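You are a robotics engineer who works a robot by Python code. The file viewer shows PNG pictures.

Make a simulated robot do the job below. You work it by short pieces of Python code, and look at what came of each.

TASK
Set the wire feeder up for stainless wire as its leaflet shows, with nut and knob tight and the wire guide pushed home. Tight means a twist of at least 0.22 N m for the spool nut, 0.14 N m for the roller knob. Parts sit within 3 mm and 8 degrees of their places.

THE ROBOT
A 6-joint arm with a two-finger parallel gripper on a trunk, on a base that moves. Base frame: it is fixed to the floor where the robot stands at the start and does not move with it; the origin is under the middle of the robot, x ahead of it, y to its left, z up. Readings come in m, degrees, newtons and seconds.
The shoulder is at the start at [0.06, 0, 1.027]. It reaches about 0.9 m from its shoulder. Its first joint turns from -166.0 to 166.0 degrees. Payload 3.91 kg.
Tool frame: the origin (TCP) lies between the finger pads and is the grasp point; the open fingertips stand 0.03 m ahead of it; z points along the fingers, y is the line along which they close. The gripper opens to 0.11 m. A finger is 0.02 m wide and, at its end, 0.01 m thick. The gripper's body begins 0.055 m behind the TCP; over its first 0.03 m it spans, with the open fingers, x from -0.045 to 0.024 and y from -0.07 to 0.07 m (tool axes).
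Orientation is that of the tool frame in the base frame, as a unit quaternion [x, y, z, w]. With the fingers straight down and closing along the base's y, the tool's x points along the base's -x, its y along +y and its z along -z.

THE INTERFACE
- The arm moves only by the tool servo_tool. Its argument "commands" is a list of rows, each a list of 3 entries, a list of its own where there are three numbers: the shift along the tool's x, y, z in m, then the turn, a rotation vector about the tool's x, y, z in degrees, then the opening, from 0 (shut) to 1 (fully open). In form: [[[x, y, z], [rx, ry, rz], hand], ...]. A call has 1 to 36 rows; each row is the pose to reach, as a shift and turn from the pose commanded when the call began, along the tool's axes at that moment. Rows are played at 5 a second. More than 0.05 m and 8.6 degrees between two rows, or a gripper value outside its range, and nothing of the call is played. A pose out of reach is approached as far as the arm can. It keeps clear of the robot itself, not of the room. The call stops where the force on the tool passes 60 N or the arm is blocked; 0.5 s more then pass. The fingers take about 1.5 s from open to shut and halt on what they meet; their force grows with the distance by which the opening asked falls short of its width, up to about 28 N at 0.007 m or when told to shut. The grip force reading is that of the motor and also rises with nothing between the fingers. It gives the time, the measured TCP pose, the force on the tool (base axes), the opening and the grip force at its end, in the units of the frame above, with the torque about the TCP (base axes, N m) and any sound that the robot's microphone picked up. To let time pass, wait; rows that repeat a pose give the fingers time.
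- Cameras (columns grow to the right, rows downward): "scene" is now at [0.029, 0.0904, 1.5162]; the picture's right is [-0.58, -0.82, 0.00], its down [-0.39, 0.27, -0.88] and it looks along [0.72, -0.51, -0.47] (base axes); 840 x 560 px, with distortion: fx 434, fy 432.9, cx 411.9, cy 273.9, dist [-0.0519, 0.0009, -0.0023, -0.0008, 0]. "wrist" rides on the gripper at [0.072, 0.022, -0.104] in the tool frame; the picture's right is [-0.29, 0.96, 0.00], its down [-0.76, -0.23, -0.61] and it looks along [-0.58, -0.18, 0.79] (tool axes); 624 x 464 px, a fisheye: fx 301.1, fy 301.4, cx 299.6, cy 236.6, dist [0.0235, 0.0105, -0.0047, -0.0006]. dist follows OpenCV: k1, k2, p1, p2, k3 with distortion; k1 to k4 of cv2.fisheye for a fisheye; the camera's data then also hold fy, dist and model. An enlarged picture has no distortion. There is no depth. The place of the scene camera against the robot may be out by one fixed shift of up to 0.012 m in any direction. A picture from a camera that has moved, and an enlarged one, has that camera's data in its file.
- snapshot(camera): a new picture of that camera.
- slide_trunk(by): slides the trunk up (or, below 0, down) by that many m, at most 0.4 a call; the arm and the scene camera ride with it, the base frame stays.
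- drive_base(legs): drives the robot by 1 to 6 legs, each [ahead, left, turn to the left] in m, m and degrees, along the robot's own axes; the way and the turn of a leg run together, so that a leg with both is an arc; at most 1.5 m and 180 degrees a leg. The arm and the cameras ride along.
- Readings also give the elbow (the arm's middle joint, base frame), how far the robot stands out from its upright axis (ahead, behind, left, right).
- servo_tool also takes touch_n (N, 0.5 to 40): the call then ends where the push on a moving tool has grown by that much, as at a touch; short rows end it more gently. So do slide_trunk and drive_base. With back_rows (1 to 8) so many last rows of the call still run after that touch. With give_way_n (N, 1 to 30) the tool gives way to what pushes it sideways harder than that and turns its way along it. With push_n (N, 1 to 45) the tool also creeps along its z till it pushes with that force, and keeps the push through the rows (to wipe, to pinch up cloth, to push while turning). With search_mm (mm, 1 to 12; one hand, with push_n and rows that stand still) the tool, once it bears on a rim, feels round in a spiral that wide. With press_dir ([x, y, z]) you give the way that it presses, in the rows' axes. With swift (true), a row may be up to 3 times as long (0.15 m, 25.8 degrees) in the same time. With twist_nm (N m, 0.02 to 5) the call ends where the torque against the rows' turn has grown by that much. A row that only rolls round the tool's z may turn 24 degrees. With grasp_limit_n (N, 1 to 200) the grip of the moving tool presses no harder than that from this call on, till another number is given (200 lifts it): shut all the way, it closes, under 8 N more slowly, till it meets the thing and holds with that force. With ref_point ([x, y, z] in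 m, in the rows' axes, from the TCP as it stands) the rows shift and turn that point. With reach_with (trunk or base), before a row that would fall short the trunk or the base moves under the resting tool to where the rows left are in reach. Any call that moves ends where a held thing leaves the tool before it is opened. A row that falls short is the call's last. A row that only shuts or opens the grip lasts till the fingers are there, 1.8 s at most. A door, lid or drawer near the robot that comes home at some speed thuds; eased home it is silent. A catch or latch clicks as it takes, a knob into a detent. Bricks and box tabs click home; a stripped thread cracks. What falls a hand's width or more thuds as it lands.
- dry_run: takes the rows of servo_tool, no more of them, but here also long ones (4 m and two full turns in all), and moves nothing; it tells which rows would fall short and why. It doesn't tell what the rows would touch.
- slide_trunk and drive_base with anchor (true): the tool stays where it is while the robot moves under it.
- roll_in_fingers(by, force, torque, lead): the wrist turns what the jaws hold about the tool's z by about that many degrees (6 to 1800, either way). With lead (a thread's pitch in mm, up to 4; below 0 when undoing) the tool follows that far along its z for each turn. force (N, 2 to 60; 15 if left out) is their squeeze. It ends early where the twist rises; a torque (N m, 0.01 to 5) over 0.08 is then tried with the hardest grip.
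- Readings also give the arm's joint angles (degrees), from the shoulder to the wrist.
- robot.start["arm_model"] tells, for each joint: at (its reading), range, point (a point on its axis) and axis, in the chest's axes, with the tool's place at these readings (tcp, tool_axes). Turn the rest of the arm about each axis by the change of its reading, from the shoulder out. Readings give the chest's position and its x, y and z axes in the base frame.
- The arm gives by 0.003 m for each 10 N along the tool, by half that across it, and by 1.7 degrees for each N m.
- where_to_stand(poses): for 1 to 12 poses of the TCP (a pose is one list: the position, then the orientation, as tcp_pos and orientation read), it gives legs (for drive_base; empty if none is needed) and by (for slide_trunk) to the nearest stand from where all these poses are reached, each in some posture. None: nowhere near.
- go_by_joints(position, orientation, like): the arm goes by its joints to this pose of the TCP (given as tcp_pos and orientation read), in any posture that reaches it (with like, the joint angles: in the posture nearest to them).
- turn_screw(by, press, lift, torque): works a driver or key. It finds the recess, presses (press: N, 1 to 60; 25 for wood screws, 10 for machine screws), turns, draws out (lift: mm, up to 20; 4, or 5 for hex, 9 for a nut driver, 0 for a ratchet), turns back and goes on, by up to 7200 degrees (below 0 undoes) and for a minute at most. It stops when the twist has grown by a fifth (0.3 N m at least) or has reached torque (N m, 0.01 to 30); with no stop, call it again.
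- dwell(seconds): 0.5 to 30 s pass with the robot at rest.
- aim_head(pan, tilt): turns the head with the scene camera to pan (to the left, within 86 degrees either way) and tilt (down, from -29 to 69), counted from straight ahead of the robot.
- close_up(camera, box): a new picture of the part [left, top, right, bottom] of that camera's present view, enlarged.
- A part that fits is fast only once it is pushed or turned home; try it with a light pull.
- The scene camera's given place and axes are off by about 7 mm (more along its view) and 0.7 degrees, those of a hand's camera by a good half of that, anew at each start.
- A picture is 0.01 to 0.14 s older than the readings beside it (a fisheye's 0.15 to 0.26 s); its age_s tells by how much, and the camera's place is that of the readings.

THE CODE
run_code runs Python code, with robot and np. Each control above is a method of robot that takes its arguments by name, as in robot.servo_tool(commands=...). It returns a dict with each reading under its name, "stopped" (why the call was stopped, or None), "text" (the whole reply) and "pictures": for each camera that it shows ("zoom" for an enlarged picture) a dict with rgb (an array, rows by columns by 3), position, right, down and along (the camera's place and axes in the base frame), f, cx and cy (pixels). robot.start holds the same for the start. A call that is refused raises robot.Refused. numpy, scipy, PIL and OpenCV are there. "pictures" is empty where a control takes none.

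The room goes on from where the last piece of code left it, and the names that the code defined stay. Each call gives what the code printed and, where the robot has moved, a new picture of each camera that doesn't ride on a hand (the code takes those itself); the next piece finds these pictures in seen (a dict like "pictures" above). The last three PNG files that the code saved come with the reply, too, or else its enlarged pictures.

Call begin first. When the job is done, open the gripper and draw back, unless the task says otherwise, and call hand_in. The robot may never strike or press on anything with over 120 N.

Request:
begin()

```text
The code runs in /workdir/runs/start0.
clock: 0.0
tcp_pos: [0.2386, -0.2218, 1.3029]
orientation: [0.0, 1.0, -0.002, 0.0]
force: [-0.2, 0.0, 0.1]
ft_torque: [-0.02, 0.03, 0.0]
width: 0.11
grasp_force: 0.0
joint angles: [51.3, -0.4, 0.0, 65.1, 0.0, 115.2, -51.3]
elbow: [0.0374, 0.0275, 1.3892]
trunk travel left (down, up): [-0.467, 0.123]
robot x, y, heading: [0.0022, 0.001, 0.0]
stands out: [0.296, 0.296, 0.296, 0.296]
chest position: [-0.0008, 0.0013, 1.0261]
chest axes: [[1.0, 0.0, 0.0], [0.0, 1.0, -0.0001], [0.0, 0.0001, 1.0]]
head pan, tilt: [-35.1, 28.2]
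at 0 s; pictures: scene
```

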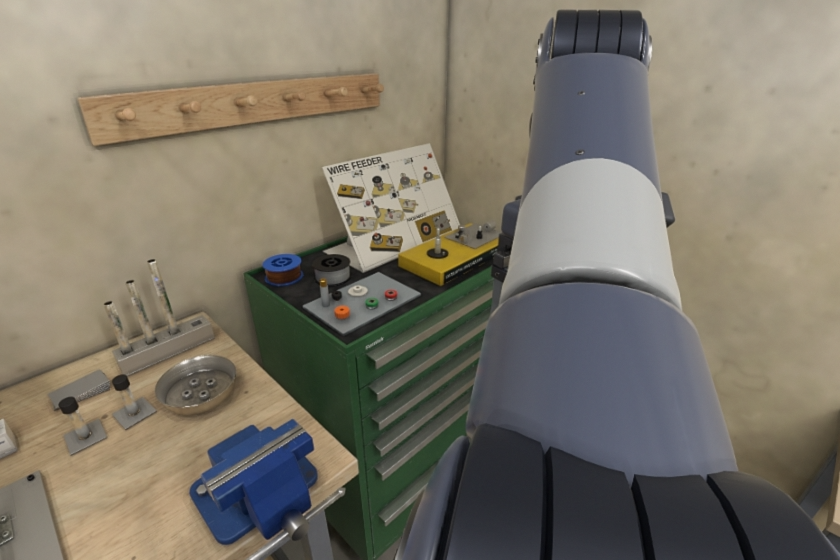

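```python
import json
print(robot.start.keys())
print(robot.start["arm_model"])
r=robot.close_up(camera="scene", box=[315,135,475,275])
r=robot.close_up(camera="scene", box=[255,235,435,345])
r=robot.close_up(camera="scene", box=[385,200,515,300])
print(r['pictures']['zoom'].keys(), r['pictures']['zoom']['rgb'].shape)
```

```text
dict_keys(['stopped', 'text', 'clock', 'tcp_pos', 'orientation', 'force', 'ft_torque', 'width', 'grasp_force', 'joint angles', 'elbow', 'trunk travel left (down, up)', 'robot x, y, heading', 'stands out', 'chest position', 'chest axes', 'head pan, tilt', 'pictures', 'arm_model'])
{'at': [51.28, -0.45, 0.0, 65.07, 0.0, 115.16, -51.28], 'range': [[-164.0, 164.0], [-84.0, 118.0], [0.0, 0.0], [2.0, 152.0], [-164.0, 164.0], [-115.0, 115.0], [-172.0, 172.0]], 'point': [[0.06, -0.0001, -0.1655], [0.06, -0.0001, 0.0002], [0.0595, 0.0005, 0.1094], [0.0395, 0.0254, 0.3639], [0.1083, -0.0604, 0.3829], [0.2375, -0.2214, 0.4808], [0.2376, -0.2216, 0.4108]], 'axis': [[0.0, 0.0001, -1.0], [0.7802, 0.6256, 0.0001], [0.0, 0.0, 0.0], [0.7802, 0.6256, 0.0001], [0.5652, -0.7049, 0.4285], [0.7802, 0.6256, 0.0], [0.0023, -0.0028, -1.0]], 'slides': [False, False, False, False, False, False, False], 'tcp': [0.2379, -0.222, 0.2758], 'tool_axes': [[-1.0, 0.0, -0.0023], [0.0, 1.0, -0.0028], [0.0023, -0.0028, -1.0]]}
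dict_keys(['position', 'right', 'down', 'along', 'f', 'cx', 'cy', 'age_s', 'rgb']) (564, 840, 3)
at 0 s; pictures: 002_zoom.png, 003_zoom.png, 004_zoom.png
```

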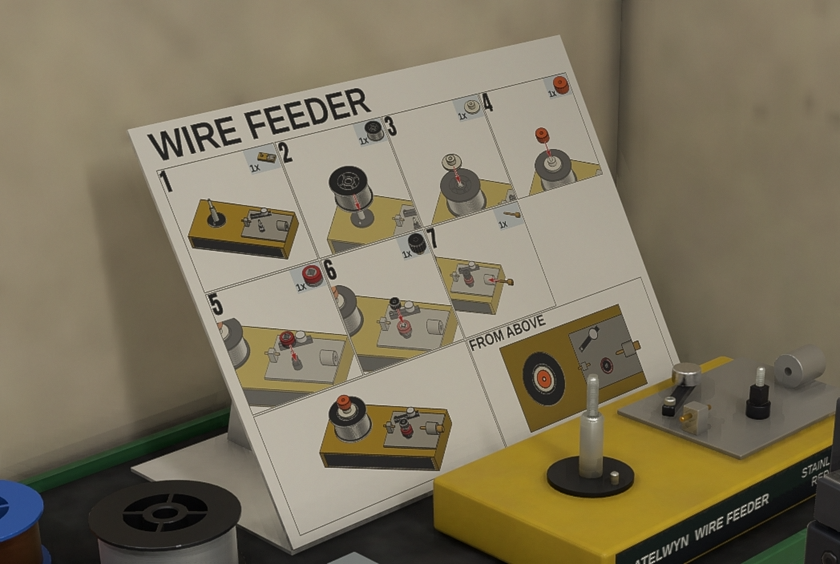

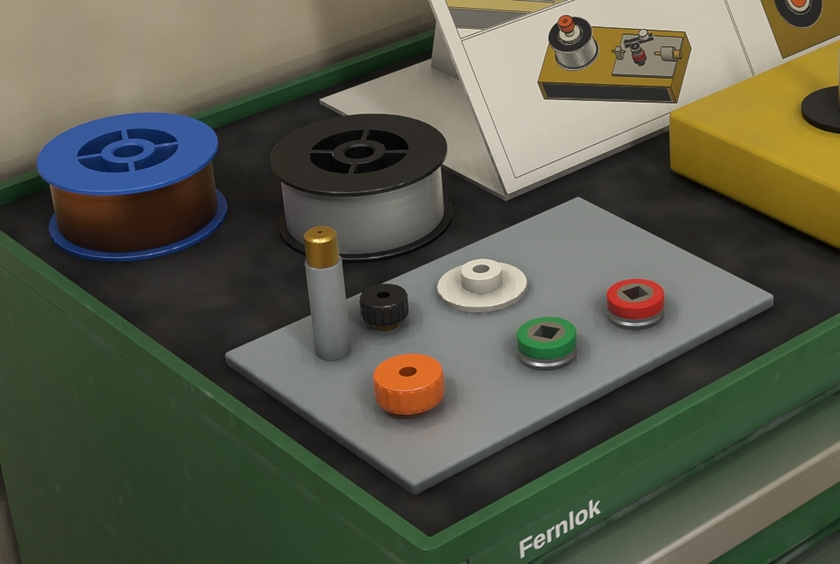

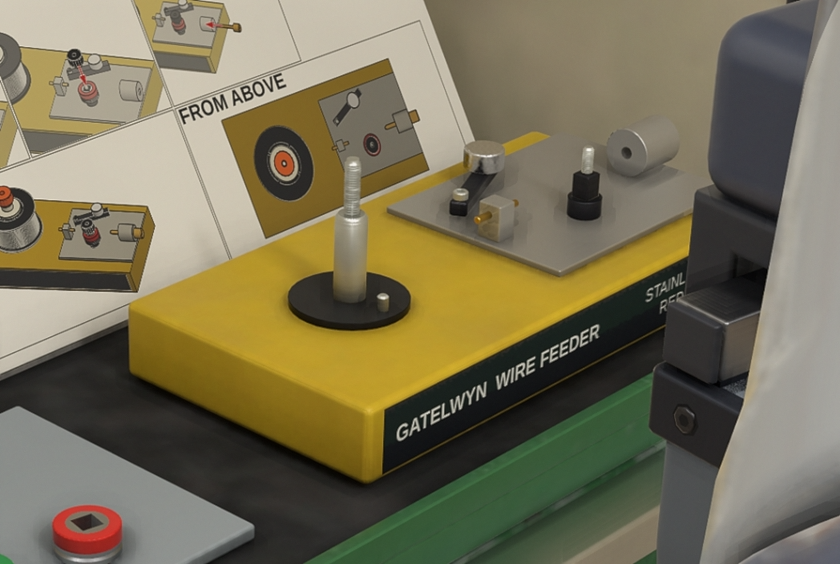

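```python
import cv2, numpy as np
from PIL import Image
from scipy.spatial.transform import Rotation as Rot
print({k:v for k,v in robot.start['pictures']['scene'].items() if k!='rgb'})
r=robot.close_up(camera="scene", box=[325,155,395,225])
r=robot.close_up(camera="scene", box=[380,145,460,215])
r=robot.close_up(camera="scene", box=[340,190,455,265])
```

```text
{'position': array([0.029 , 0.0904, 1.5162]), 'right': array([-5.754e-01, -8.179e-01,  1.000e-04]), 'down': array([-0.3865,  0.2719, -0.8813]), 'along': array([ 0.7207, -0.5071, -0.4726]), 'f': 434.0, 'cx': 411.9, 'cy': 273.9, 'fy': 432.9, 'dist': array([-0.0519,  0.0009, -0.0023, -0.0008,  0.    ]), 'model': 'radial', 'age_s': 0.089}
at 0 s; pictures: 005_zoom.png, 006_zoom.png, 007_zoom.png
```

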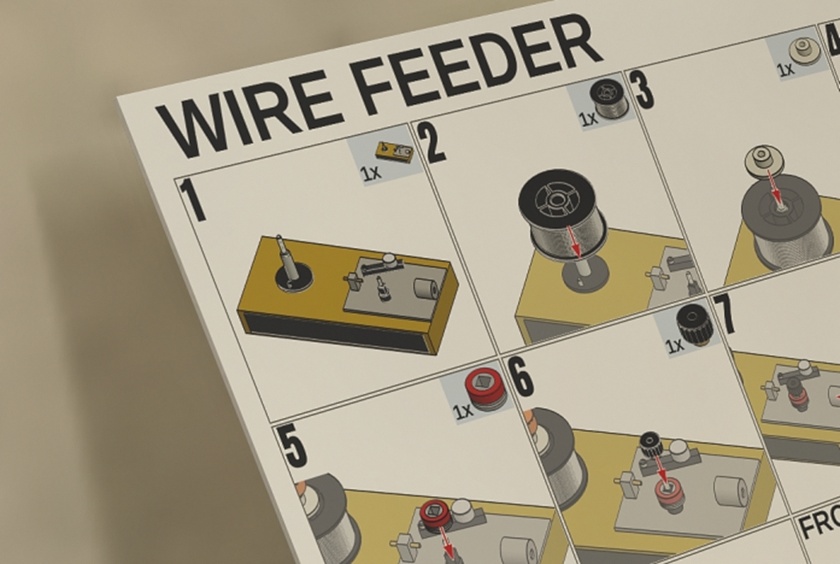

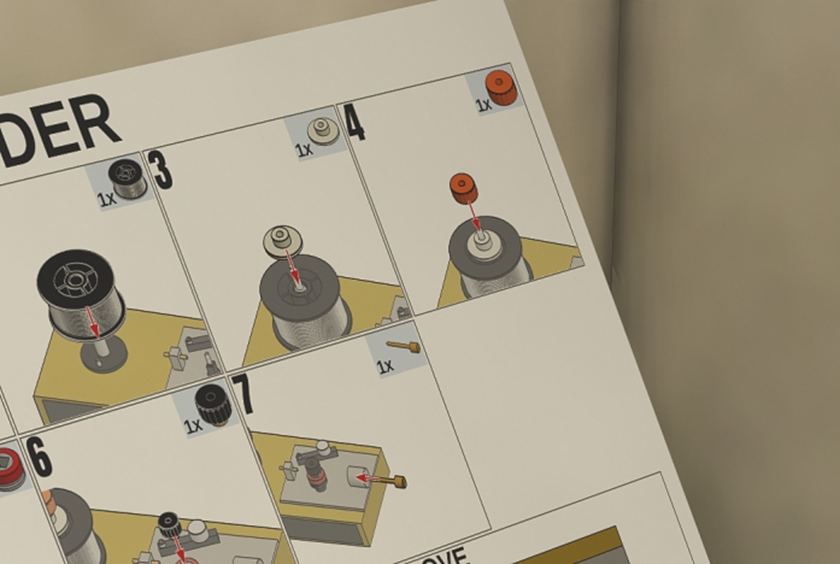

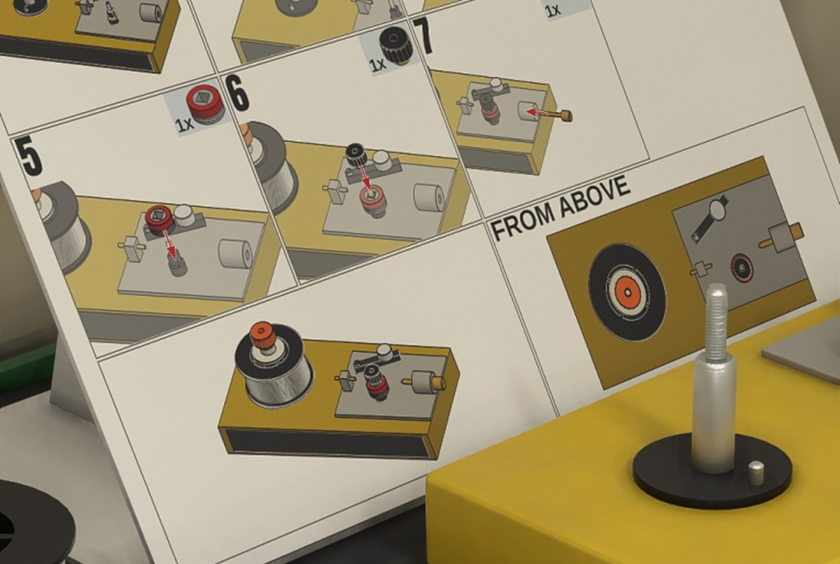

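```python
def ray(pic,u,v):
    K=np.array([[pic['f'],0,pic['cx']],[0,pic.get('fy',pic['f']),pic['cy']],[0,0,1.]])
    pts=np.array([[[u,v]]],float)
    m=pic.get('model')
    if m is None or 'dist' not in pic:
        x,y=(u-pic['cx'])/pic['f'],(v-pic['cy'])/pic.get('fy',pic['f'])
    elif 'fish' in m:
        x,y=cv2.fisheye.undistortPoints(pts,K,np.array(pic['dist'],float)[:4])[0,0]
    else:
        x,y=cv2.undistortPoints(pts,K,np.array(pic['dist'],float))[0,0]
    d=x*np.array(pic['right'])+y*np.array(pic['down'])+np.array(pic['along'])
    return np.array(pic['position']),d/np.linalg.norm(d)
def onz(pic,u,v,z):
    o,d=ray(pic,u,v); return o+d*(z-o[2])/d[2]
def proj(pic,P):
    P=np.atleast_2d(np.array(P,float))-np.array(pic['position'])
    C=np.stack([P@np.array(pic['right']),P@np.array(pic['down']),P@np.array(pic['along'])],1)
    K=np.array([[pic['f'],0,pic['cx']],[0,pic.get('fy',pic['f']),pic['cy']],[0,0,1.]])
    m=pic.get('model')
    if m is None or 'dist' not in pic:
        return np.stack([C[:,0]/C[:,2]*K[0,0]+K[0,2],C[:,1]/C[:,2]*K[1,1]+K[1,2]],1)
    if 'fish' in m:
        return cv2.fisheye.projectPoints(C[None],np.zeros(3),np.zeros(3),K,np.array(pic['dist'],float)[:4])[0][0]
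    return cv2.projectPoints(C,np.zeros(3),np.zeros(3),K,np.array(pic['dist'],float))[0][:,0]
def tri(rays):
    A=np.zeros((3,3));b=np.zeros(3)
    for o,d in rays:
        M=np.eye(3)-np.outer(d,d);A+=M;b+=M@o
    p=np.linalg.solve(A,b)
    return p,[float(np.linalg.norm(np.cross(p-o,d))) for o,d in rays]
def save(pic,name,scale=1):
    im=Image.fromarray(np.asarray(pic['rgb'] if isinstance(pic,dict) else pic).astype(np.uint8))
    if scale!=1: im=im.resize((int(im.width*scale),int(im.height*scale)),Image.LANCZOS)
    im.save(name)
np.set_printoptions(precision=4,suppress=True)
S0=robot.start['pictures']['scene']
r=robot.aim_head(pan=-25,tilt=60); S1=r['pictures']['scene']; save(S1,'a.png')
r=robot.aim_head(pan=40,tilt=45); S2=r['pictures']['scene']; save(S2,'b.png')
r=robot.aim_head(pan=-86,tilt=45); S3=r['pictures']['scene']; save(S3,'c.png')
```

```text
Traceback (most recent call last):
  File "code3", line 38, in <module>
    r=robot.aim_head(pan=-25,tilt=60); S1=r['pictures']['scene']; save(S1,'a.png')
                                          ~~~~~~~~~~~~~^^^^^^^^^
KeyError: 'scene'
at 1 s; pictures: scene
```

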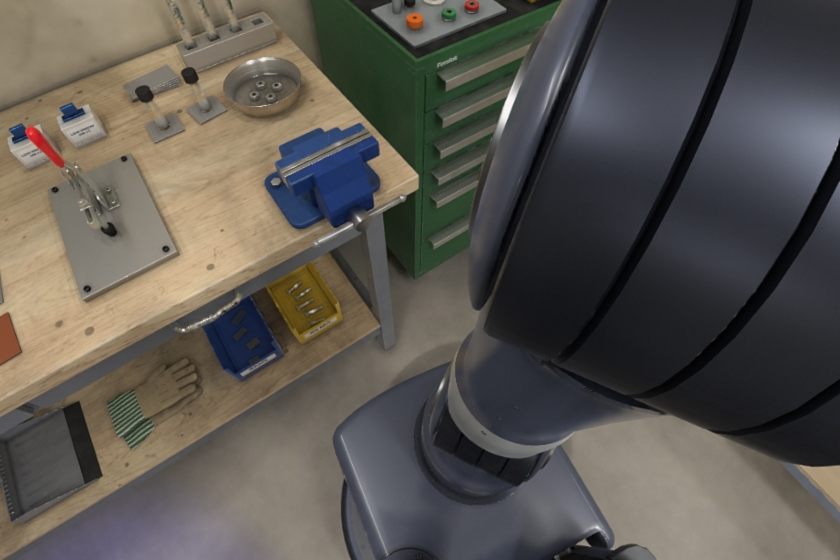

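```python
def snap(cam='scene'):
    return robot.snapshot(camera=cam)['pictures'][cam]
def zoom(cam,box):
    return robot.close_up(camera=cam,box=[int(round(b)) for b in box])['pictures']['zoom']
S1=snap()
r=robot.aim_head(pan=-86,tilt=45); S3=snap(); save(S3,'c.png')
W0=snap('wrist'); save(W0,'w.png')
print({k:v for k,v in W0.items() if k!='rgb'})
print(onz(S1,417,278,0), onz(S1,389,349,0))
r=robot.aim_head(pan=-35,tilt=28)
```

```text
{'position': array([ 0.1672, -0.1994,  1.4049]), 'right': array([ 0.2886,  0.9574, -0.0038]), 'down': array([ 0.7593, -0.2265,  0.61  ]), 'along': array([ 0.5831, -0.179 , -0.7924]), 'f': 301.1, 'cx': 299.6, 'cy': 236.6, 'fy': 301.4, 'dist': array([ 0.0235,  0.0105, -0.0047, -0.0006]), 'model': 'fisheye', 'age_s': 0.169}
[ 0.7494 -0.2454  0.    ] [ 0.529  -0.0316  0.    ]
at 5 s; pictures: scene, c.png, w.png
```

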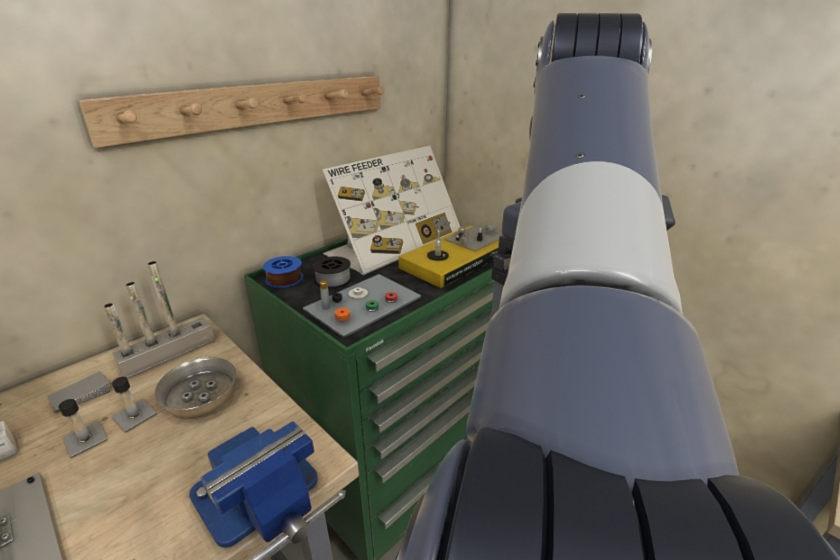

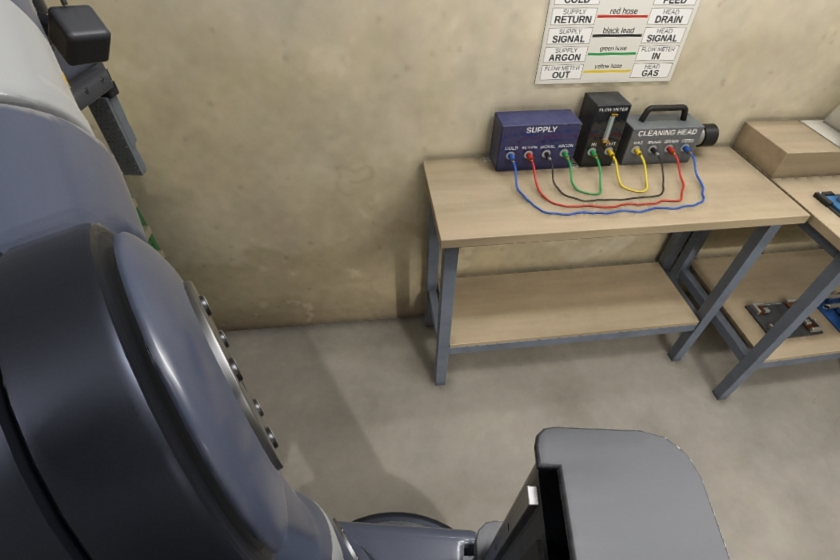

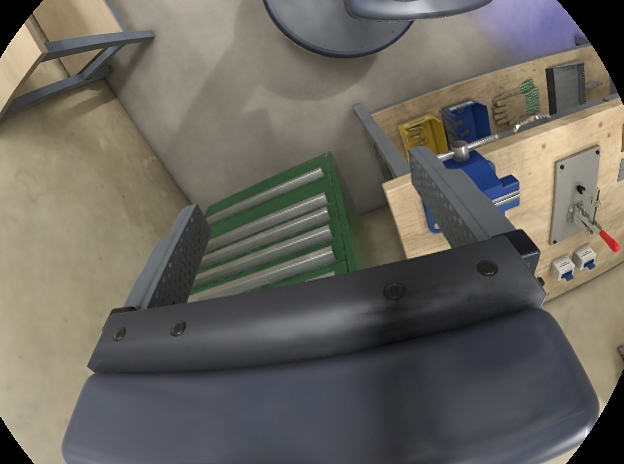

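```python
print('corner bottom', onz(W0,329,152,0), onz(S1,417,278,0))
print('right bottom', onz(W0,207,207,0))
print('top corner', tri([ray(S0,349,347),ray(S1,421,59)]))
o,d=ray(S0,349,347)
for z in (0.85,0.9,0.95,1.0): print(z,onz(S0,349,347,z), onz(S0,245,272,z), onz(S0,490,271,z))
print('wall', onz(S3,420,317,0), onz(S3,230,330,0), 'leg', onz(S3,440,384,0),onz(S3,675,360,0))
print('bench leg', onz(S1,389,349,0), onz(W0,357,105,0))
for z in (0.8,0.85,0.9): print(z,onz(S0,358,464,z), onz(S0,205,315,z), onz(S0,343,492,z))
```

```text
corner bottom [ 0.737  -0.2248  0.    ] [ 0.7494 -0.2454  0.    ]
right bottom [ 0.8495 -0.9574 -0.    ]
top corner (array([ 0.6687, -0.2052,  0.9781]), [0.0006183542410193426, 0.0006183542410193604])
0.85 [ 0.8203 -0.276   0.85  ] [ 1.3713 -0.1816  0.85  ] [ 0.9133 -0.8465  0.85  ]
0.9 [ 0.7609 -0.2485  0.9   ] [ 1.2706 -0.1612  0.9   ] [ 0.8469 -0.7762  0.9   ]
0.95 [ 0.7015 -0.221   0.95  ] [ 1.1698 -0.1408  0.95  ] [ 0.7805 -0.7059  0.95  ]
1.0 [ 0.6421 -0.1935  1.    ] [ 1.0691 -0.1204  1.    ] [ 0.7142 -0.6356  1.    ]
wall [-0.0045 -1.16    0.    ] [ 0.8106 -1.0274 -0.    ] leg [-0.1009 -0.8297  0.    ] [-1.0671 -0.9973 -0.    ]
bench leg [ 0.529  -0.0316  0.    ] [ 0.5388 -0.0383  0.    ]
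0.8 [ 0.543  -0.1441  0.8   ] [ 1.2627 -0.0203  0.8   ] [ 0.5053 -0.0921  0.8   ]
0.85 [ 0.5071 -0.1277  0.85  ] [ 1.1766 -0.0126  0.85  ] [ 0.4721 -0.0793  0.85  ]
0.9 [ 0.4712 -0.1113  0.9   ] [ 1.0904 -0.0049  0.9   ] [ 0.4388 -0.0666  0.9   ]
at 5 s; pictures: none, as the robot has not moved
```

```python
r=robot.drive_base(legs=[[0,0,9],[0.08,-0.42,0],[0.17,-0.2,0]])
print(r['text'])
r=robot.aim_head(pan=0,tilt=42)
```

```text
clock: 9.3
tcp_pos: [0.6183, -0.7595, 1.3008]
orientation: [-0.079, 0.997, 0.0, 0.0]
force: [0.6, -0.5, -1.2]
ft_torque: [0.01, 0.01, 0.01]
width: 0.11
grasp_force: 0.0
joint angles: [51.3, -0.4, 0.0, 65.0, 0.0, 115.2, -51.3]
elbow: [0.3826, -0.5444, 1.3877]
trunk travel left (down, up): [-0.467, 0.123]
robot x, y, heading: [0.3403, -0.5755, 9.2]
stands out: [0.296, 0.296, 0.296, 0.296]
chest position: [0.3472, -0.5771, 1.0271]
chest axes: [[0.9875, 0.1577, -0.0011], [-0.1577, 0.9875, 0.0013], [0.0013, -0.0011, 1.0]]
head pan, tilt: [-35.1, 27.9]
at 11 s; pictures: scene
```

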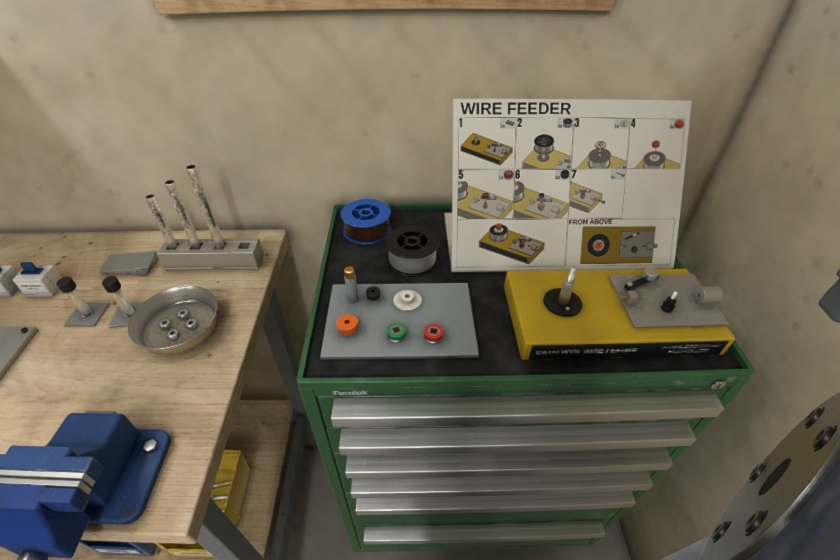

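```python
S4=snap()
print({k:v for k,v in S4.items() if k!='rgb'})
Z4a=zoom('scene',[500,240,750,375])
Z4b=zoom('scene',[445,95,695,275])
Z4c=zoom('scene',[310,190,490,365])
```

```text
{'position': array([ 0.36  , -0.4194,  1.4911]), 'right': array([ 0.157 , -0.9876,  0.0002]), 'down': array([-0.6608, -0.1052, -0.7431]), 'along': array([ 0.7339,  0.1166, -0.6692]), 'f': 434.0, 'cx': 411.9, 'cy': 273.9, 'fy': 432.9, 'dist': array([-0.0519,  0.0009, -0.0023, -0.0008,  0.    ]), 'model': 'radial', 'age_s': 0.098}
at 11 s; pictures: 020_zoom.png, 021_zoom.png, 022_zoom.png
```

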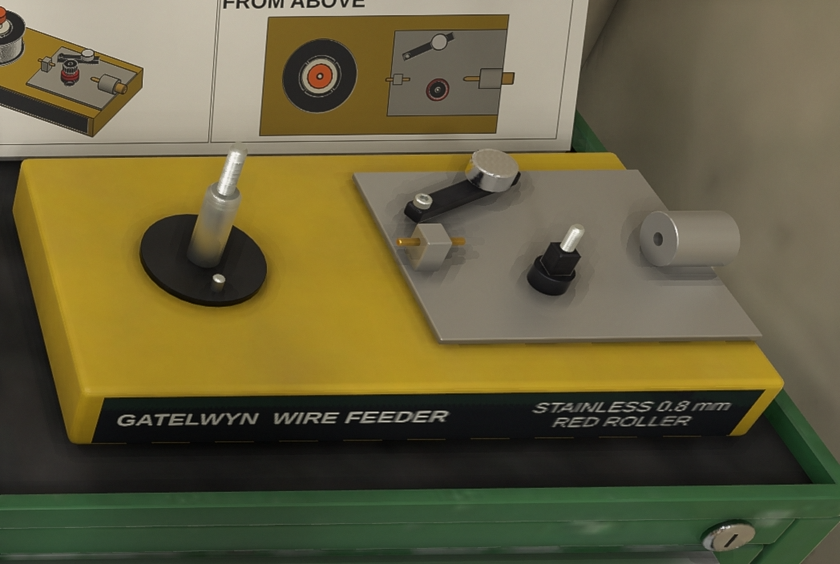

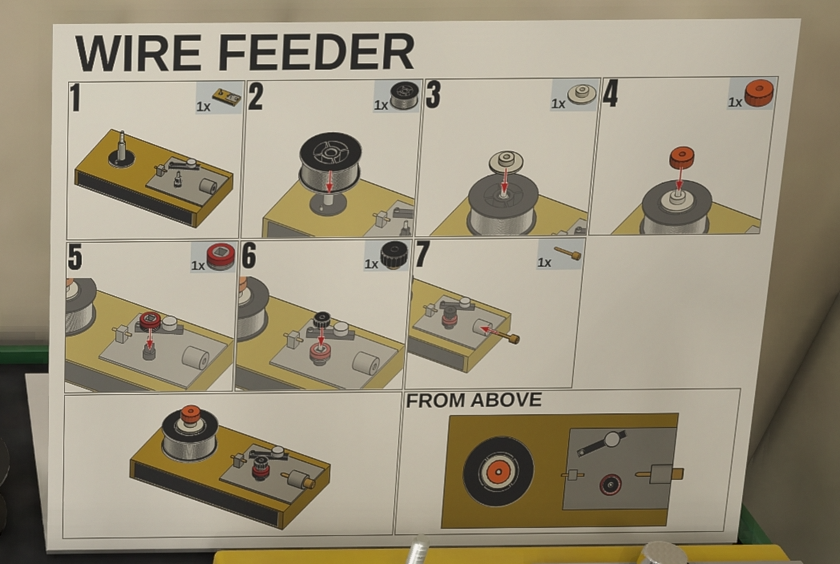

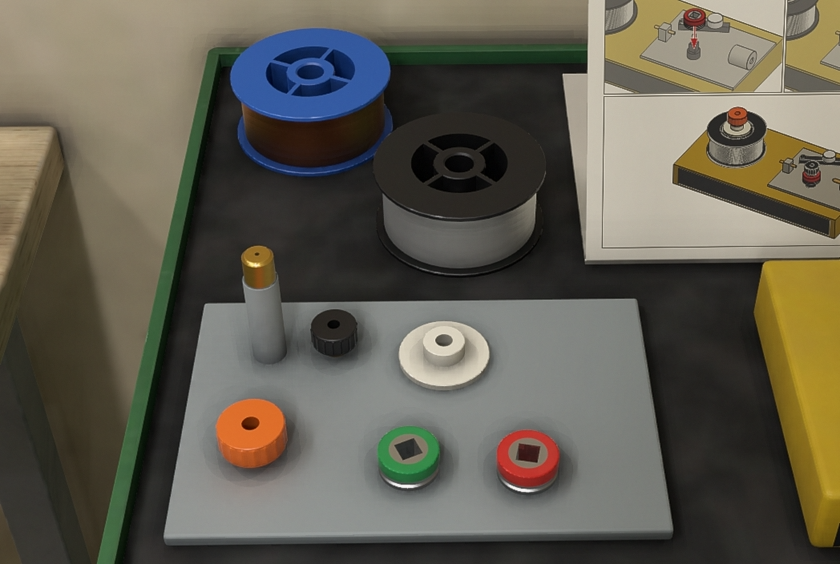

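```python
Z=zoom('scene',[565,215,675,270])
Z=zoom('scene',[470,215,560,270])
Z4d=zoom('scene',[610,255,735,335])
```

```text
at 11 s; pictures: 023_zoom.png, 024_zoom.png, 025_zoom.png
```

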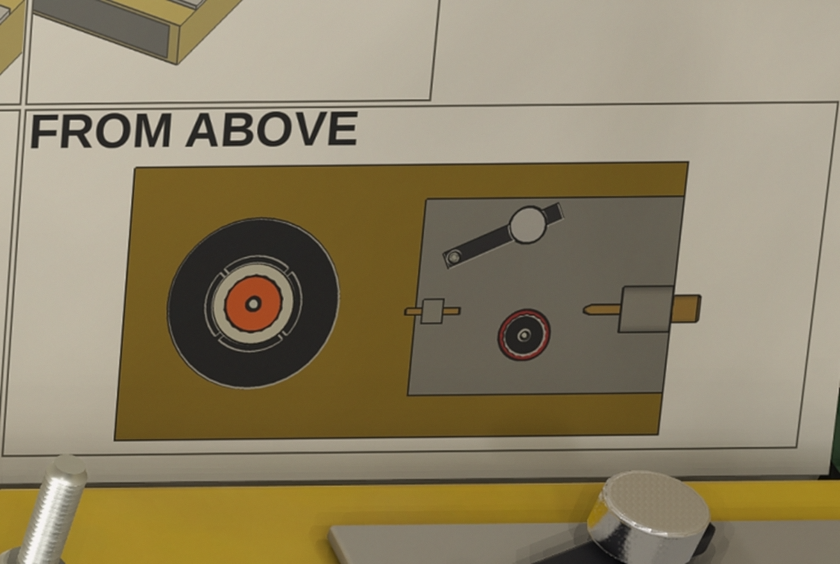

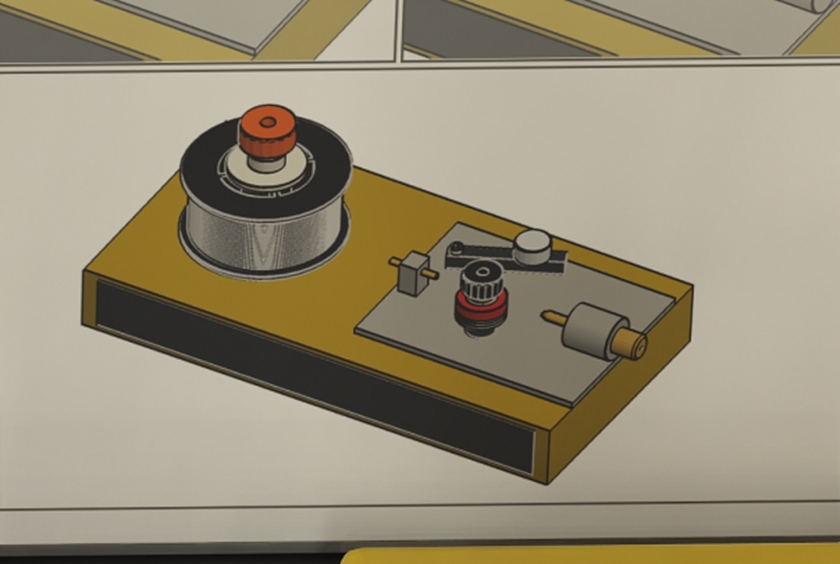

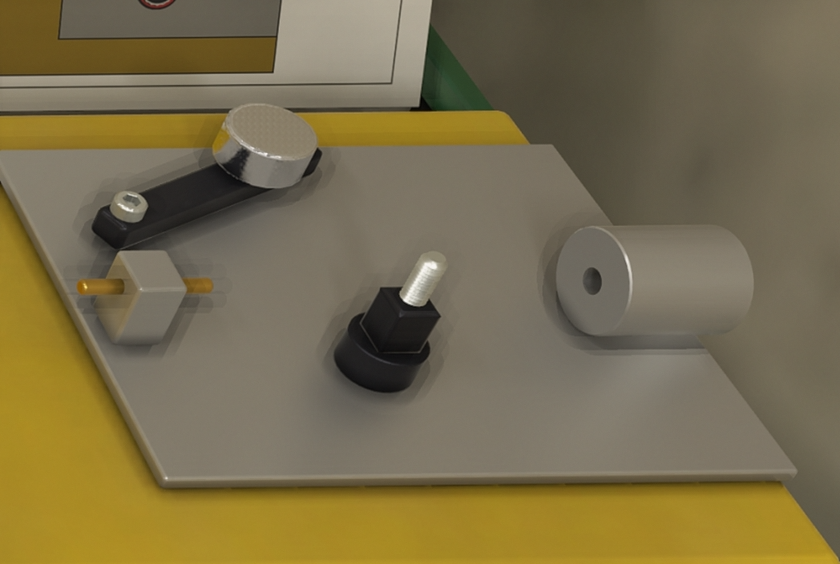

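```python
Z4e=zoom('scene',[520,260,610,325])
Z4f=zoom('scene',[370,220,455,280])
Z=zoom('scene',[560,165,640,220])
```

```text
at 11 s; pictures: 026_zoom.png, 027_zoom.png, 028_zoom.png
```

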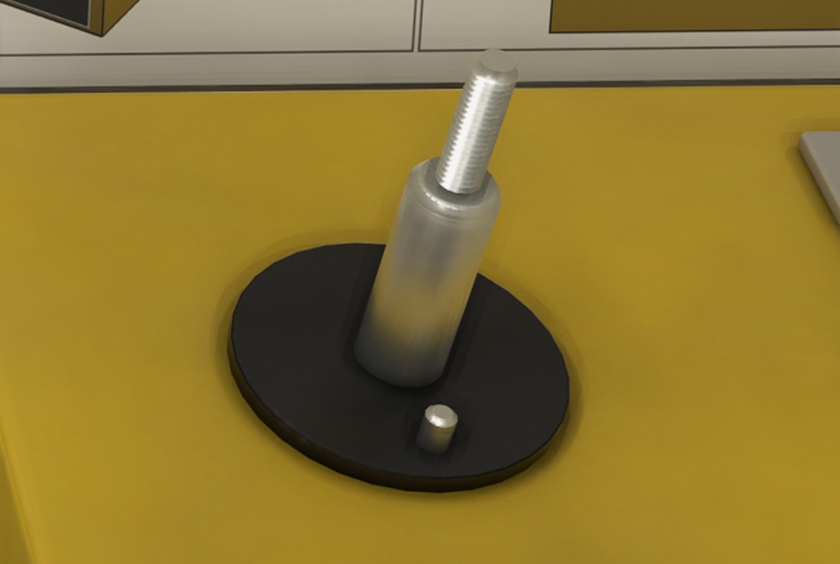

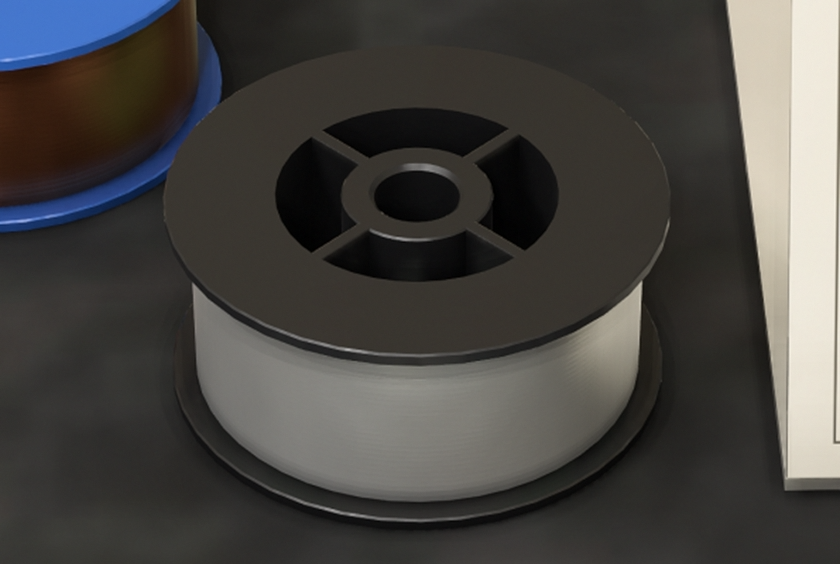

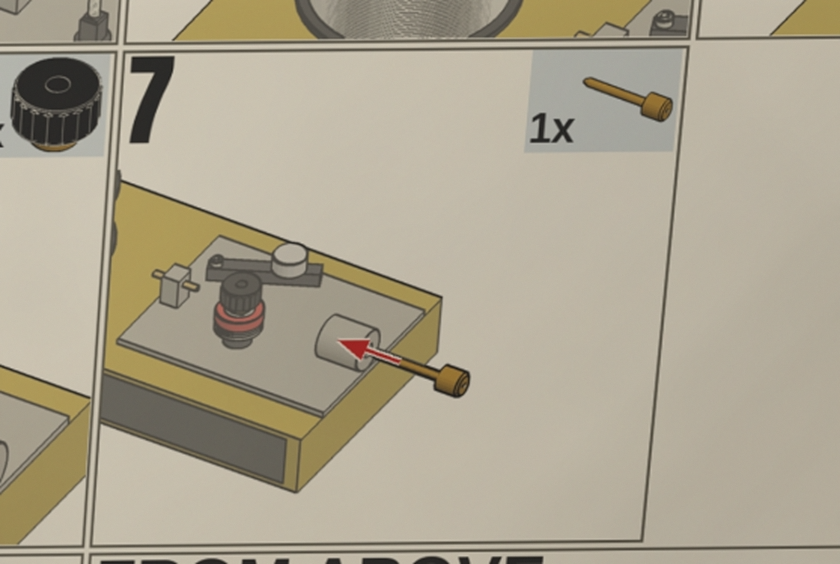

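```python
th=np.radians(9.0)
EX=np.array([np.cos(th),np.sin(th),0]);EY=np.array([-np.sin(th),np.cos(th),0]);EZ=np.array([0,0,1.])
RM=np.stack([EX,EY,EZ],1)
def room(p): return RM.T@np.array(p)
def base(p): return RM@np.array(p)
pts={'nut':((342,310),(347,320)),'red':((391,291.5),(433,329)),'green':((372,301),(397,329)),'washer':((358,288),(407,296)),
'knob':((336,293),(373,290)),'guide':((323,282),(349,268)),'spool':((332,262),(411,238)),'blue':((282,262),(365,209)),
'spindle':((437,226),(574,269)),'shaft':((480,226),(676,292)),'cabFL':((349,347),(298,381)),'cabBL':((245,272),(333,204)),
'leafTL':((320,165),(453,98)),'leafTR':((431,144),(691,100)),'leafBL':((362,273),(451,271)),'trayFL':((342,335),(321,358)),'trayFR':((421,292),(479,357))}
for k,(a,b) in pts.items():
    p,e=tri([ray(S0,*a),ray(S4,*b)]); print(k,p,room(p),np.round(e,4))
print('FR',room(onz(S4,755,371,0.92)))
print(room([0.3472,-0.5771,0]))
```

```text
nut [ 0.7875 -0.2504  0.9881] [ 0.7386 -0.3705  0.9881] [0.002 0.002]
red [ 0.7911 -0.3837  0.9885] [ 0.7213 -0.5027  0.9885] [0.0011 0.0011]
green [ 0.7874 -0.3287  0.983 ] [ 0.7262 -0.4478  0.983 ] [0.0009 0.0009]
washer [ 0.8608 -0.3319  0.9825] [ 0.7983 -0.4625  0.9825] [0.0011 0.0011]
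knob [ 0.8628 -0.274   0.9864] [ 0.8093 -0.4056  0.9864] [0.0005 0.0005]
guide [ 0.8556 -0.24    1.0334] [ 0.8075 -0.3709  1.0334] [0.0032 0.0032]
spool [ 0.9779 -0.3202  1.0113] [ 0.9158 -0.4693  1.0113] [0.003 0.003]
blue [ 1.06   -0.2147  1.0086] [ 1.0134 -0.3778  1.0086] [0.0035 0.0035]
spindle [ 0.8534 -0.5735  1.0886] [ 0.7532 -0.6999  1.0886] [0.0042 0.0042]
shaft [ 0.8623 -0.7338  1.052 ] [ 0.7369 -0.8597  1.052 ] [0.0001 0.0001]
cabFL [ 0.6771 -0.208   0.9733] [ 0.6362 -0.3114  0.9733] [0.0023 0.0023]
cabBL [ 1.1133 -0.1288  0.9798] [ 1.0795 -0.3013  0.9798] [0.0017 0.0017]
leafTL [ 1.107  -0.3711  1.2264] [ 1.0353 -0.5397  1.2264] [0.0029 0.0029]
leafTR [ 1.151  -0.7729  1.2313] [ 1.0159 -0.9435  1.2313] [0.0018 0.0018]
leafBL [ 0.9588 -0.3972  0.9614] [ 0.8849 -0.5423  0.9614] [0.0009 0.0009]
trayFL [ 0.7319 -0.2217  0.9621] [ 0.6883 -0.3335  0.9621] [0.0006 0.0006]
trayFR [ 0.7631 -0.455   0.9743] [ 0.6826 -0.5688  0.9743] [0.0017 0.0017]
FR [ 0.6865 -1.0281  0.92  ]
[ 0.2526 -0.6243  0.    ]
at 11 s; pictures: none, as the robot has not moved
```

```python
last={}
def upd(r):
    global last
    if 'tcp_pos' in r: last=r
    return r
def pose(r=None):
    r=r or last
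    return np.array(r['tcp_pos'],float), Rot.from_quat(r['orientation']).as_matrix()
def Rdown(yaw):
    # yaw in room frame, 0: closing along Y', camera on robot side
    return Rot.from_euler('z',yaw+9.0,degrees=True).as_matrix()@np.diag([-1.,1,-1])
r=upd(robot.dwell(seconds=0.5)); print({k:v for k,v in r.items() if k not in('text','pictures')})
r=robot.snapshot(camera='wrist'); print({k:v for k,v in r.items() if k not in('text','pictures')}); W=r['pictures']['wrist']
p,R=pose(); print(R.T@(W['position']-p), R.T@W['right'],R.T@W['down'],R.T@W['along'])
print(room(p))
HAND=1.0
def rows_to(p1,R1,hand=None,step=0.03,astep=7.0,p0R0=None,hold=0):
    p0,R0=p0R0 or pose()
    hand=HAND if hand is None else hand
    dp=R0.T@(np.array(p1)-p0); rv=Rot.from_matrix(R0.T@R1).as_rotvec(degrees=True)
    n=max(1,int(np.ceil(np.linalg.norm(dp)/step)),int(np.ceil(np.linalg.norm(rv)/astep)))
    rows=[[(dp*i/n).tolist(),(rv*i/n).tolist(),float(hand)] for i in range(1,n+1)]
    return rows+[rows[-1]]*hold
rows=rows_to(base([0.72,-0.70,1.25]),Rdown(0))
print(robot.dry_run(commands=rows)['text'])
```

```text
{'stopped': None, 'clock': 11.2, 'tcp_pos': [0.6153, -0.7575, 1.3031], 'orientation': [-0.079, 0.997, -0.002, 0.001], 'force': [0.8, 0.7, 0.7], 'mean force': [-0.21, -0.04, 0.03], 'ft_torque': [-0.02, 0.03, 0.02], 'width': 0.11, 'grasp_force': 0.1, 'joint angles': [51.3, -0.4, 0.0, 65.1, 0.0, 115.2, -51.3], 'elbow': [0.3826, -0.5444, 1.3877], 'trunk travel left (down, up)': [-0.467, 0.123], 'robot x, y, heading': [0.3402, -0.5754, 9.2], 'stands out': [0.296, 0.296, 0.296, 0.296], 'chest position': [0.3457, -0.5759, 1.0273], 'chest axes': [[0.9875, 0.1577, 0.0], [-0.1577, 0.9875, -0.0002], [-0.0001, 0.0001, 1.0]], 'head pan, tilt': [0.0, 42.0]}
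{'stopped': None, 'taken': ''}
[ 0.0706  0.0223 -0.1024] [-0.2901  0.957  -0.0021] [-0.7592 -0.2315 -0.6083] [-0.5826 -0.1748  0.7937]
[ 0.4892 -0.8444  1.3031]
every row is in reach
at 11 s; pictures: scene
```

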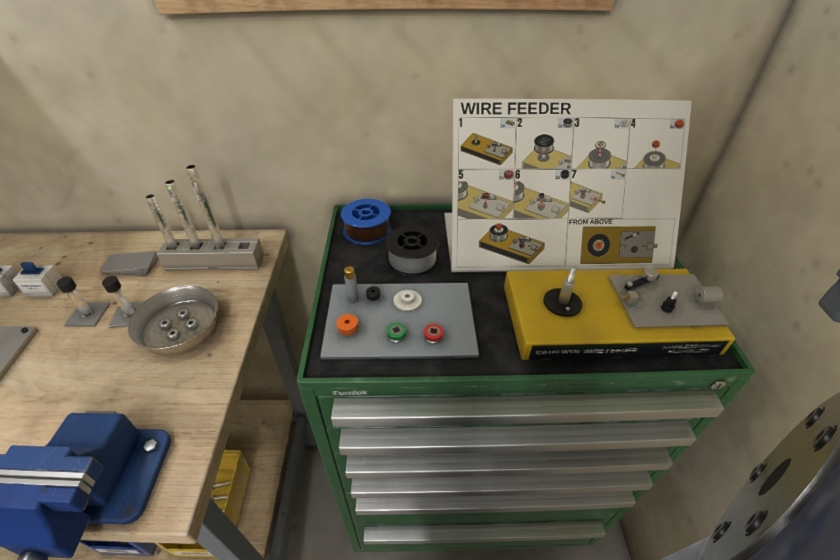

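```python
for i in range(6):
    r=upd(robot.dwell(seconds=0.5)); W=snap('wrist'); p,R=pose()
    print(r['tcp_pos'],r['orientation'],r['chest position'],r['elbow'],W['position'],W['along'],W['right'])
```

```text
[0.6153, -0.7575, 1.3031] [-0.079, 0.997, -0.002, 0.001] [0.3457, -0.5759, 1.0273] [0.3826, -0.5444, 1.3877] [ 0.5419 -0.7462  1.4053] [ 0.6047 -0.0839 -0.792 ] [ 0.1358  0.9908 -0.0014]
[0.6153, -0.7575, 1.3031] [-0.079, 0.997, -0.002, 0.001] [0.3457, -0.5759, 1.0273] [0.3826, -0.5444, 1.3877] [ 0.5419 -0.7463  1.4053] [ 0.6047 -0.084  -0.792 ] [ 0.1358  0.9908 -0.0014]
[0.6153, -0.7575, 1.3031] [-0.079, 0.997, -0.002, 0.001] [0.3457, -0.5759, 1.0273] [0.3826, -0.5444, 1.3877] [ 0.5419 -0.7463  1.4053] [ 0.6047 -0.0839 -0.792 ] [ 0.1358  0.9908 -0.0014]
[0.6153, -0.7575, 1.3031] [-0.079, 0.997, -0.002, 0.001] [0.3457, -0.5759, 1.0273] [0.3826, -0.5444, 1.3877] [ 0.5419 -0.7463  1.4054] [ 0.6047 -0.0839 -0.792 ] [ 0.1358  0.9908 -0.0014]
[0.6153, -0.7575, 1.3031] [-0.079, 0.997, -0.002, 0.001] [0.3457, -0.5759, 1.0273] [0.3826, -0.5444, 1.3877] [ 0.5419 -0.7463  1.4054] [ 0.6047 -0.0839 -0.792 ] [ 0.1358  0.9908 -0.0014]
[0.6153, -0.7575, 1.3031] [-0.079, 0.997, -0.002, 0.001] [0.3457, -0.5759, 1.0273] [0.3826, -0.5444, 1.3877] [ 0.5419 -0.7463  1.4053] [ 0.6047 -0.0839 -0.792 ] [ 0.1358  0.9908 -0.0014]
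at 14 s; pictures: scene
```

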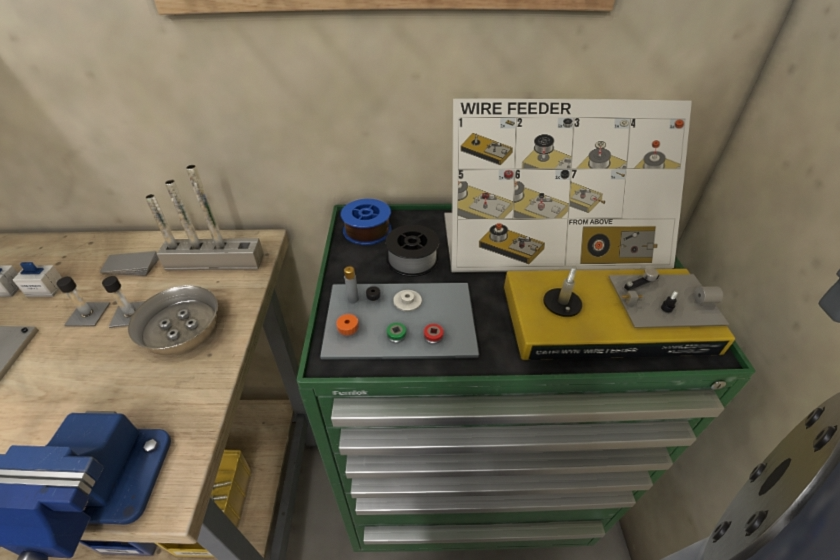

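```python
LOG=[]
def camR(W): return np.stack([W['right'],W['down'],W['along']],1)
def logpose():
    W=snap('wrist'); p,R=pose()
    LOG.append((p,R,np.array(W['position']),camR(W)))
    return W
logpose()
def go(p1,R1,hand=None,step=0.03,astep=7.0,hold=1,**kw):
    rows=rows_to(p1,R1,hand,step,astep,hold=hold)
    r=upd(robot.servo_tool(commands=rows,**kw))
    if r['stopped']: print('STOPPED',r['stopped'])
    return r
r=go(base([0.72,-0.70,1.25]),Rdown(0)); print(r['text'])
W=logpose(); save(W,'w.png',1.5)
```

```text
clock: 17.5
tcp_pos: [0.8198, -0.5795, 1.2504]
orientation: [-0.079, 0.997, 0.001, -0.001]
force: [0.1, 0.5, 0.0]
ft_torque: [-0.01, 0.04, 0.0]
width: 0.11
grasp_force: 0.2
joint angles: [11.0, 18.4, 0.0, 53.8, 0.1, 107.8, -10.9]
elbow: [0.4921, -0.5677, 1.3801]
joints allow a turn about the tool's z of: [180.0, -160.0]
trunk travel left (down, up): [-0.467, 0.123]
robot x, y, heading: [0.3402, -0.5754, 9.2]
stands out: [0.514, 0.296, 0.296, 0.296]
chest position: [0.3462, -0.5762, 1.0266]
chest axes: [[0.9875, 0.1577, -0.0005], [-0.1577, 0.9875, -0.0003], [0.0005, 0.0004, 1.0]]
head pan, tilt: [0.0, 42.0]
at 18 s; pictures: scene, w.png
```

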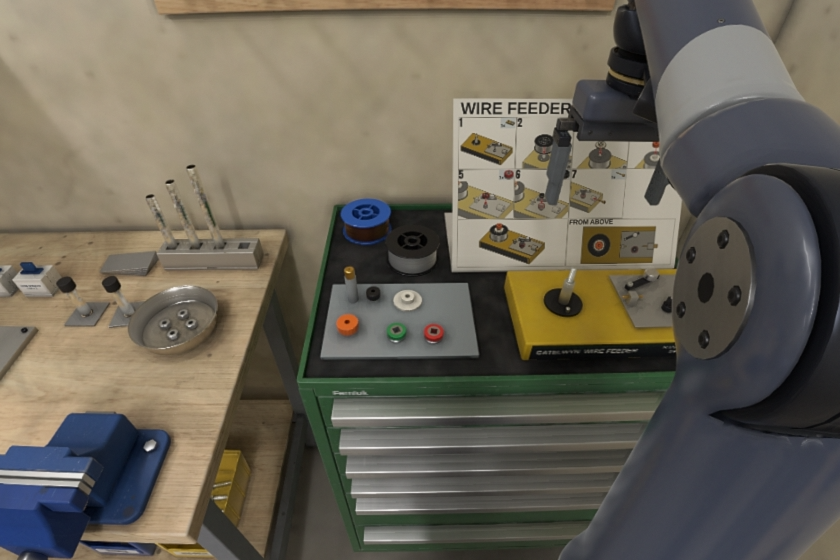

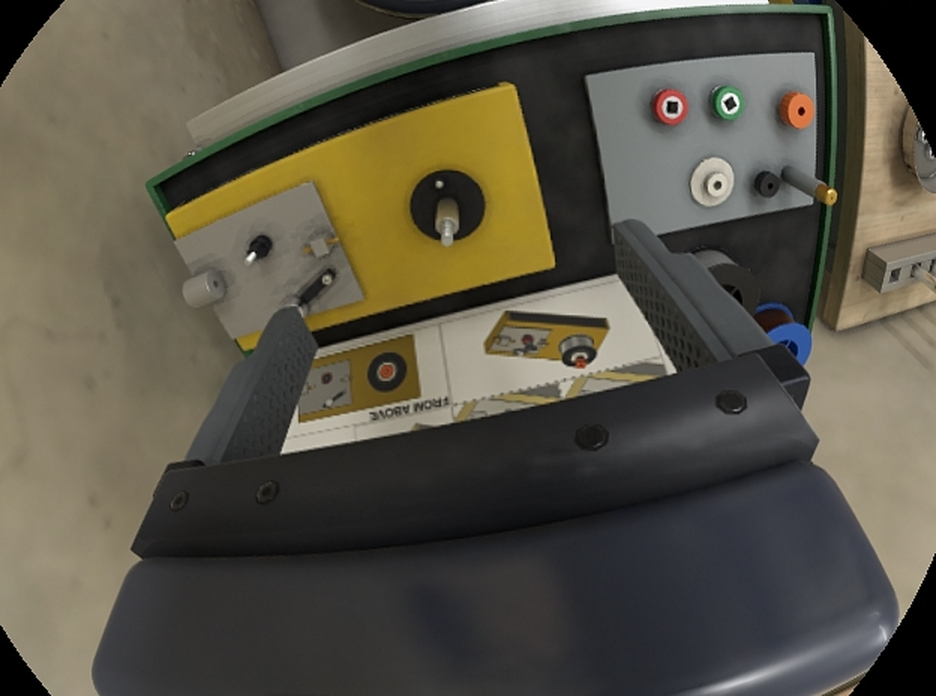

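```python
import time
def XC():
    # nominal camera pose in tool frame, averaged from the log
    t=np.mean([R.T@(c-p) for p,R,c,C in LOG],0)
    Rm=Rot.from_matrix([R.T@C for p,R,c,C in LOG]).mean().as_matrix()
    return t,Rm
def tool_of(W):
    t,Rm=XC(); U,_,Vt=np.linalg.svd(camR(W)); R=(U@Vt)@Rm.T
    return np.array(W['position'])-R@t,R
def zoom_at(W,P,half=30,cam='wrist'):
    u,v=proj(W,P)[0]
    h,w=W['rgb'].shape[:2]
    hw=half*w/h
    u=np.clip(u,hw,w-hw);v=np.clip(v,half,h-half)
    return zoom(cam,[u-hw,v-half,u+hw,v+half])
W5=W
for k,(a,b) in {'nut':((801/1.5,111/1.5),(347,320)),'red':((672/1.5,107/1.5),(433,329)),'green':((730/1.5,103/1.5),(397,329)),'washer':((716/1.5,185/1.5),(407,296)),'spindle':((447/1.5,239/1.5),(574,269))}.items():
    p,e=tri([ray(W5,*a),ray(S4,*b)]); print(k,room(p),e)
r=go(base([0.73,-0.47,1.14]),Rdown(0))
W=logpose(); save(W,'w.png',1.5)
t0=time.time()
Z=zoom_at(W,base([0.7213,-0.5027,0.985]),40); save(Z,'z.png'); print(time.time()-t0)
print({k:v for k,v in Z.items() if k!='rgb'},Z['rgb'].shape)
print({k:v for k,v in W.items() if k!='rgb'})
```

```text
nut [ 0.746  -0.369   0.9816] [0.0008867956205909403, 0.0008867956205909874]
red [ 0.7302 -0.5049  0.9769] [0.002651548852881204, 0.002651548852881174]
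green [ 0.7327 -0.4476  0.9761] [0.000673563508376978, 0.0006735635083768477]
washer [ 0.8119 -0.4629  0.9688] [0.001507274040176337, 0.0015072740401762747]
spindle [ 0.7637 -0.7118  1.0722] [0.003440652471659461, 0.0034406524716594487]
1.68373703956604
{'position': array([ 0.7227, -0.3381,  1.2421]), 'right': array([0.1359, 0.9908, 0.0005]), 'down': array([ 0.7879, -0.1084,  0.6061]), 'along': array([ 0.6005, -0.0819, -0.7954]), 'f': 1553.6, 'cx': 554.4, 'cy': 938.6, 'age_s': 0.164} (624, 624, 3)
{'position': array([ 0.7227, -0.3381,  1.2421]), 'right': array([0.1359, 0.9908, 0.0005]), 'down': array([ 0.7879, -0.1084,  0.6061]), 'along': array([ 0.6005, -0.0819, -0.7954]), 'f': 301.1, 'cx': 299.6, 'cy': 236.6, 'fy': 301.4, 'dist': array([ 0.0235,  0.0105, -0.0047, -0.0006]), 'model': 'fisheye', 'age_s': 0.164}
at 20 s; pictures: scene, w.png, z.png
```

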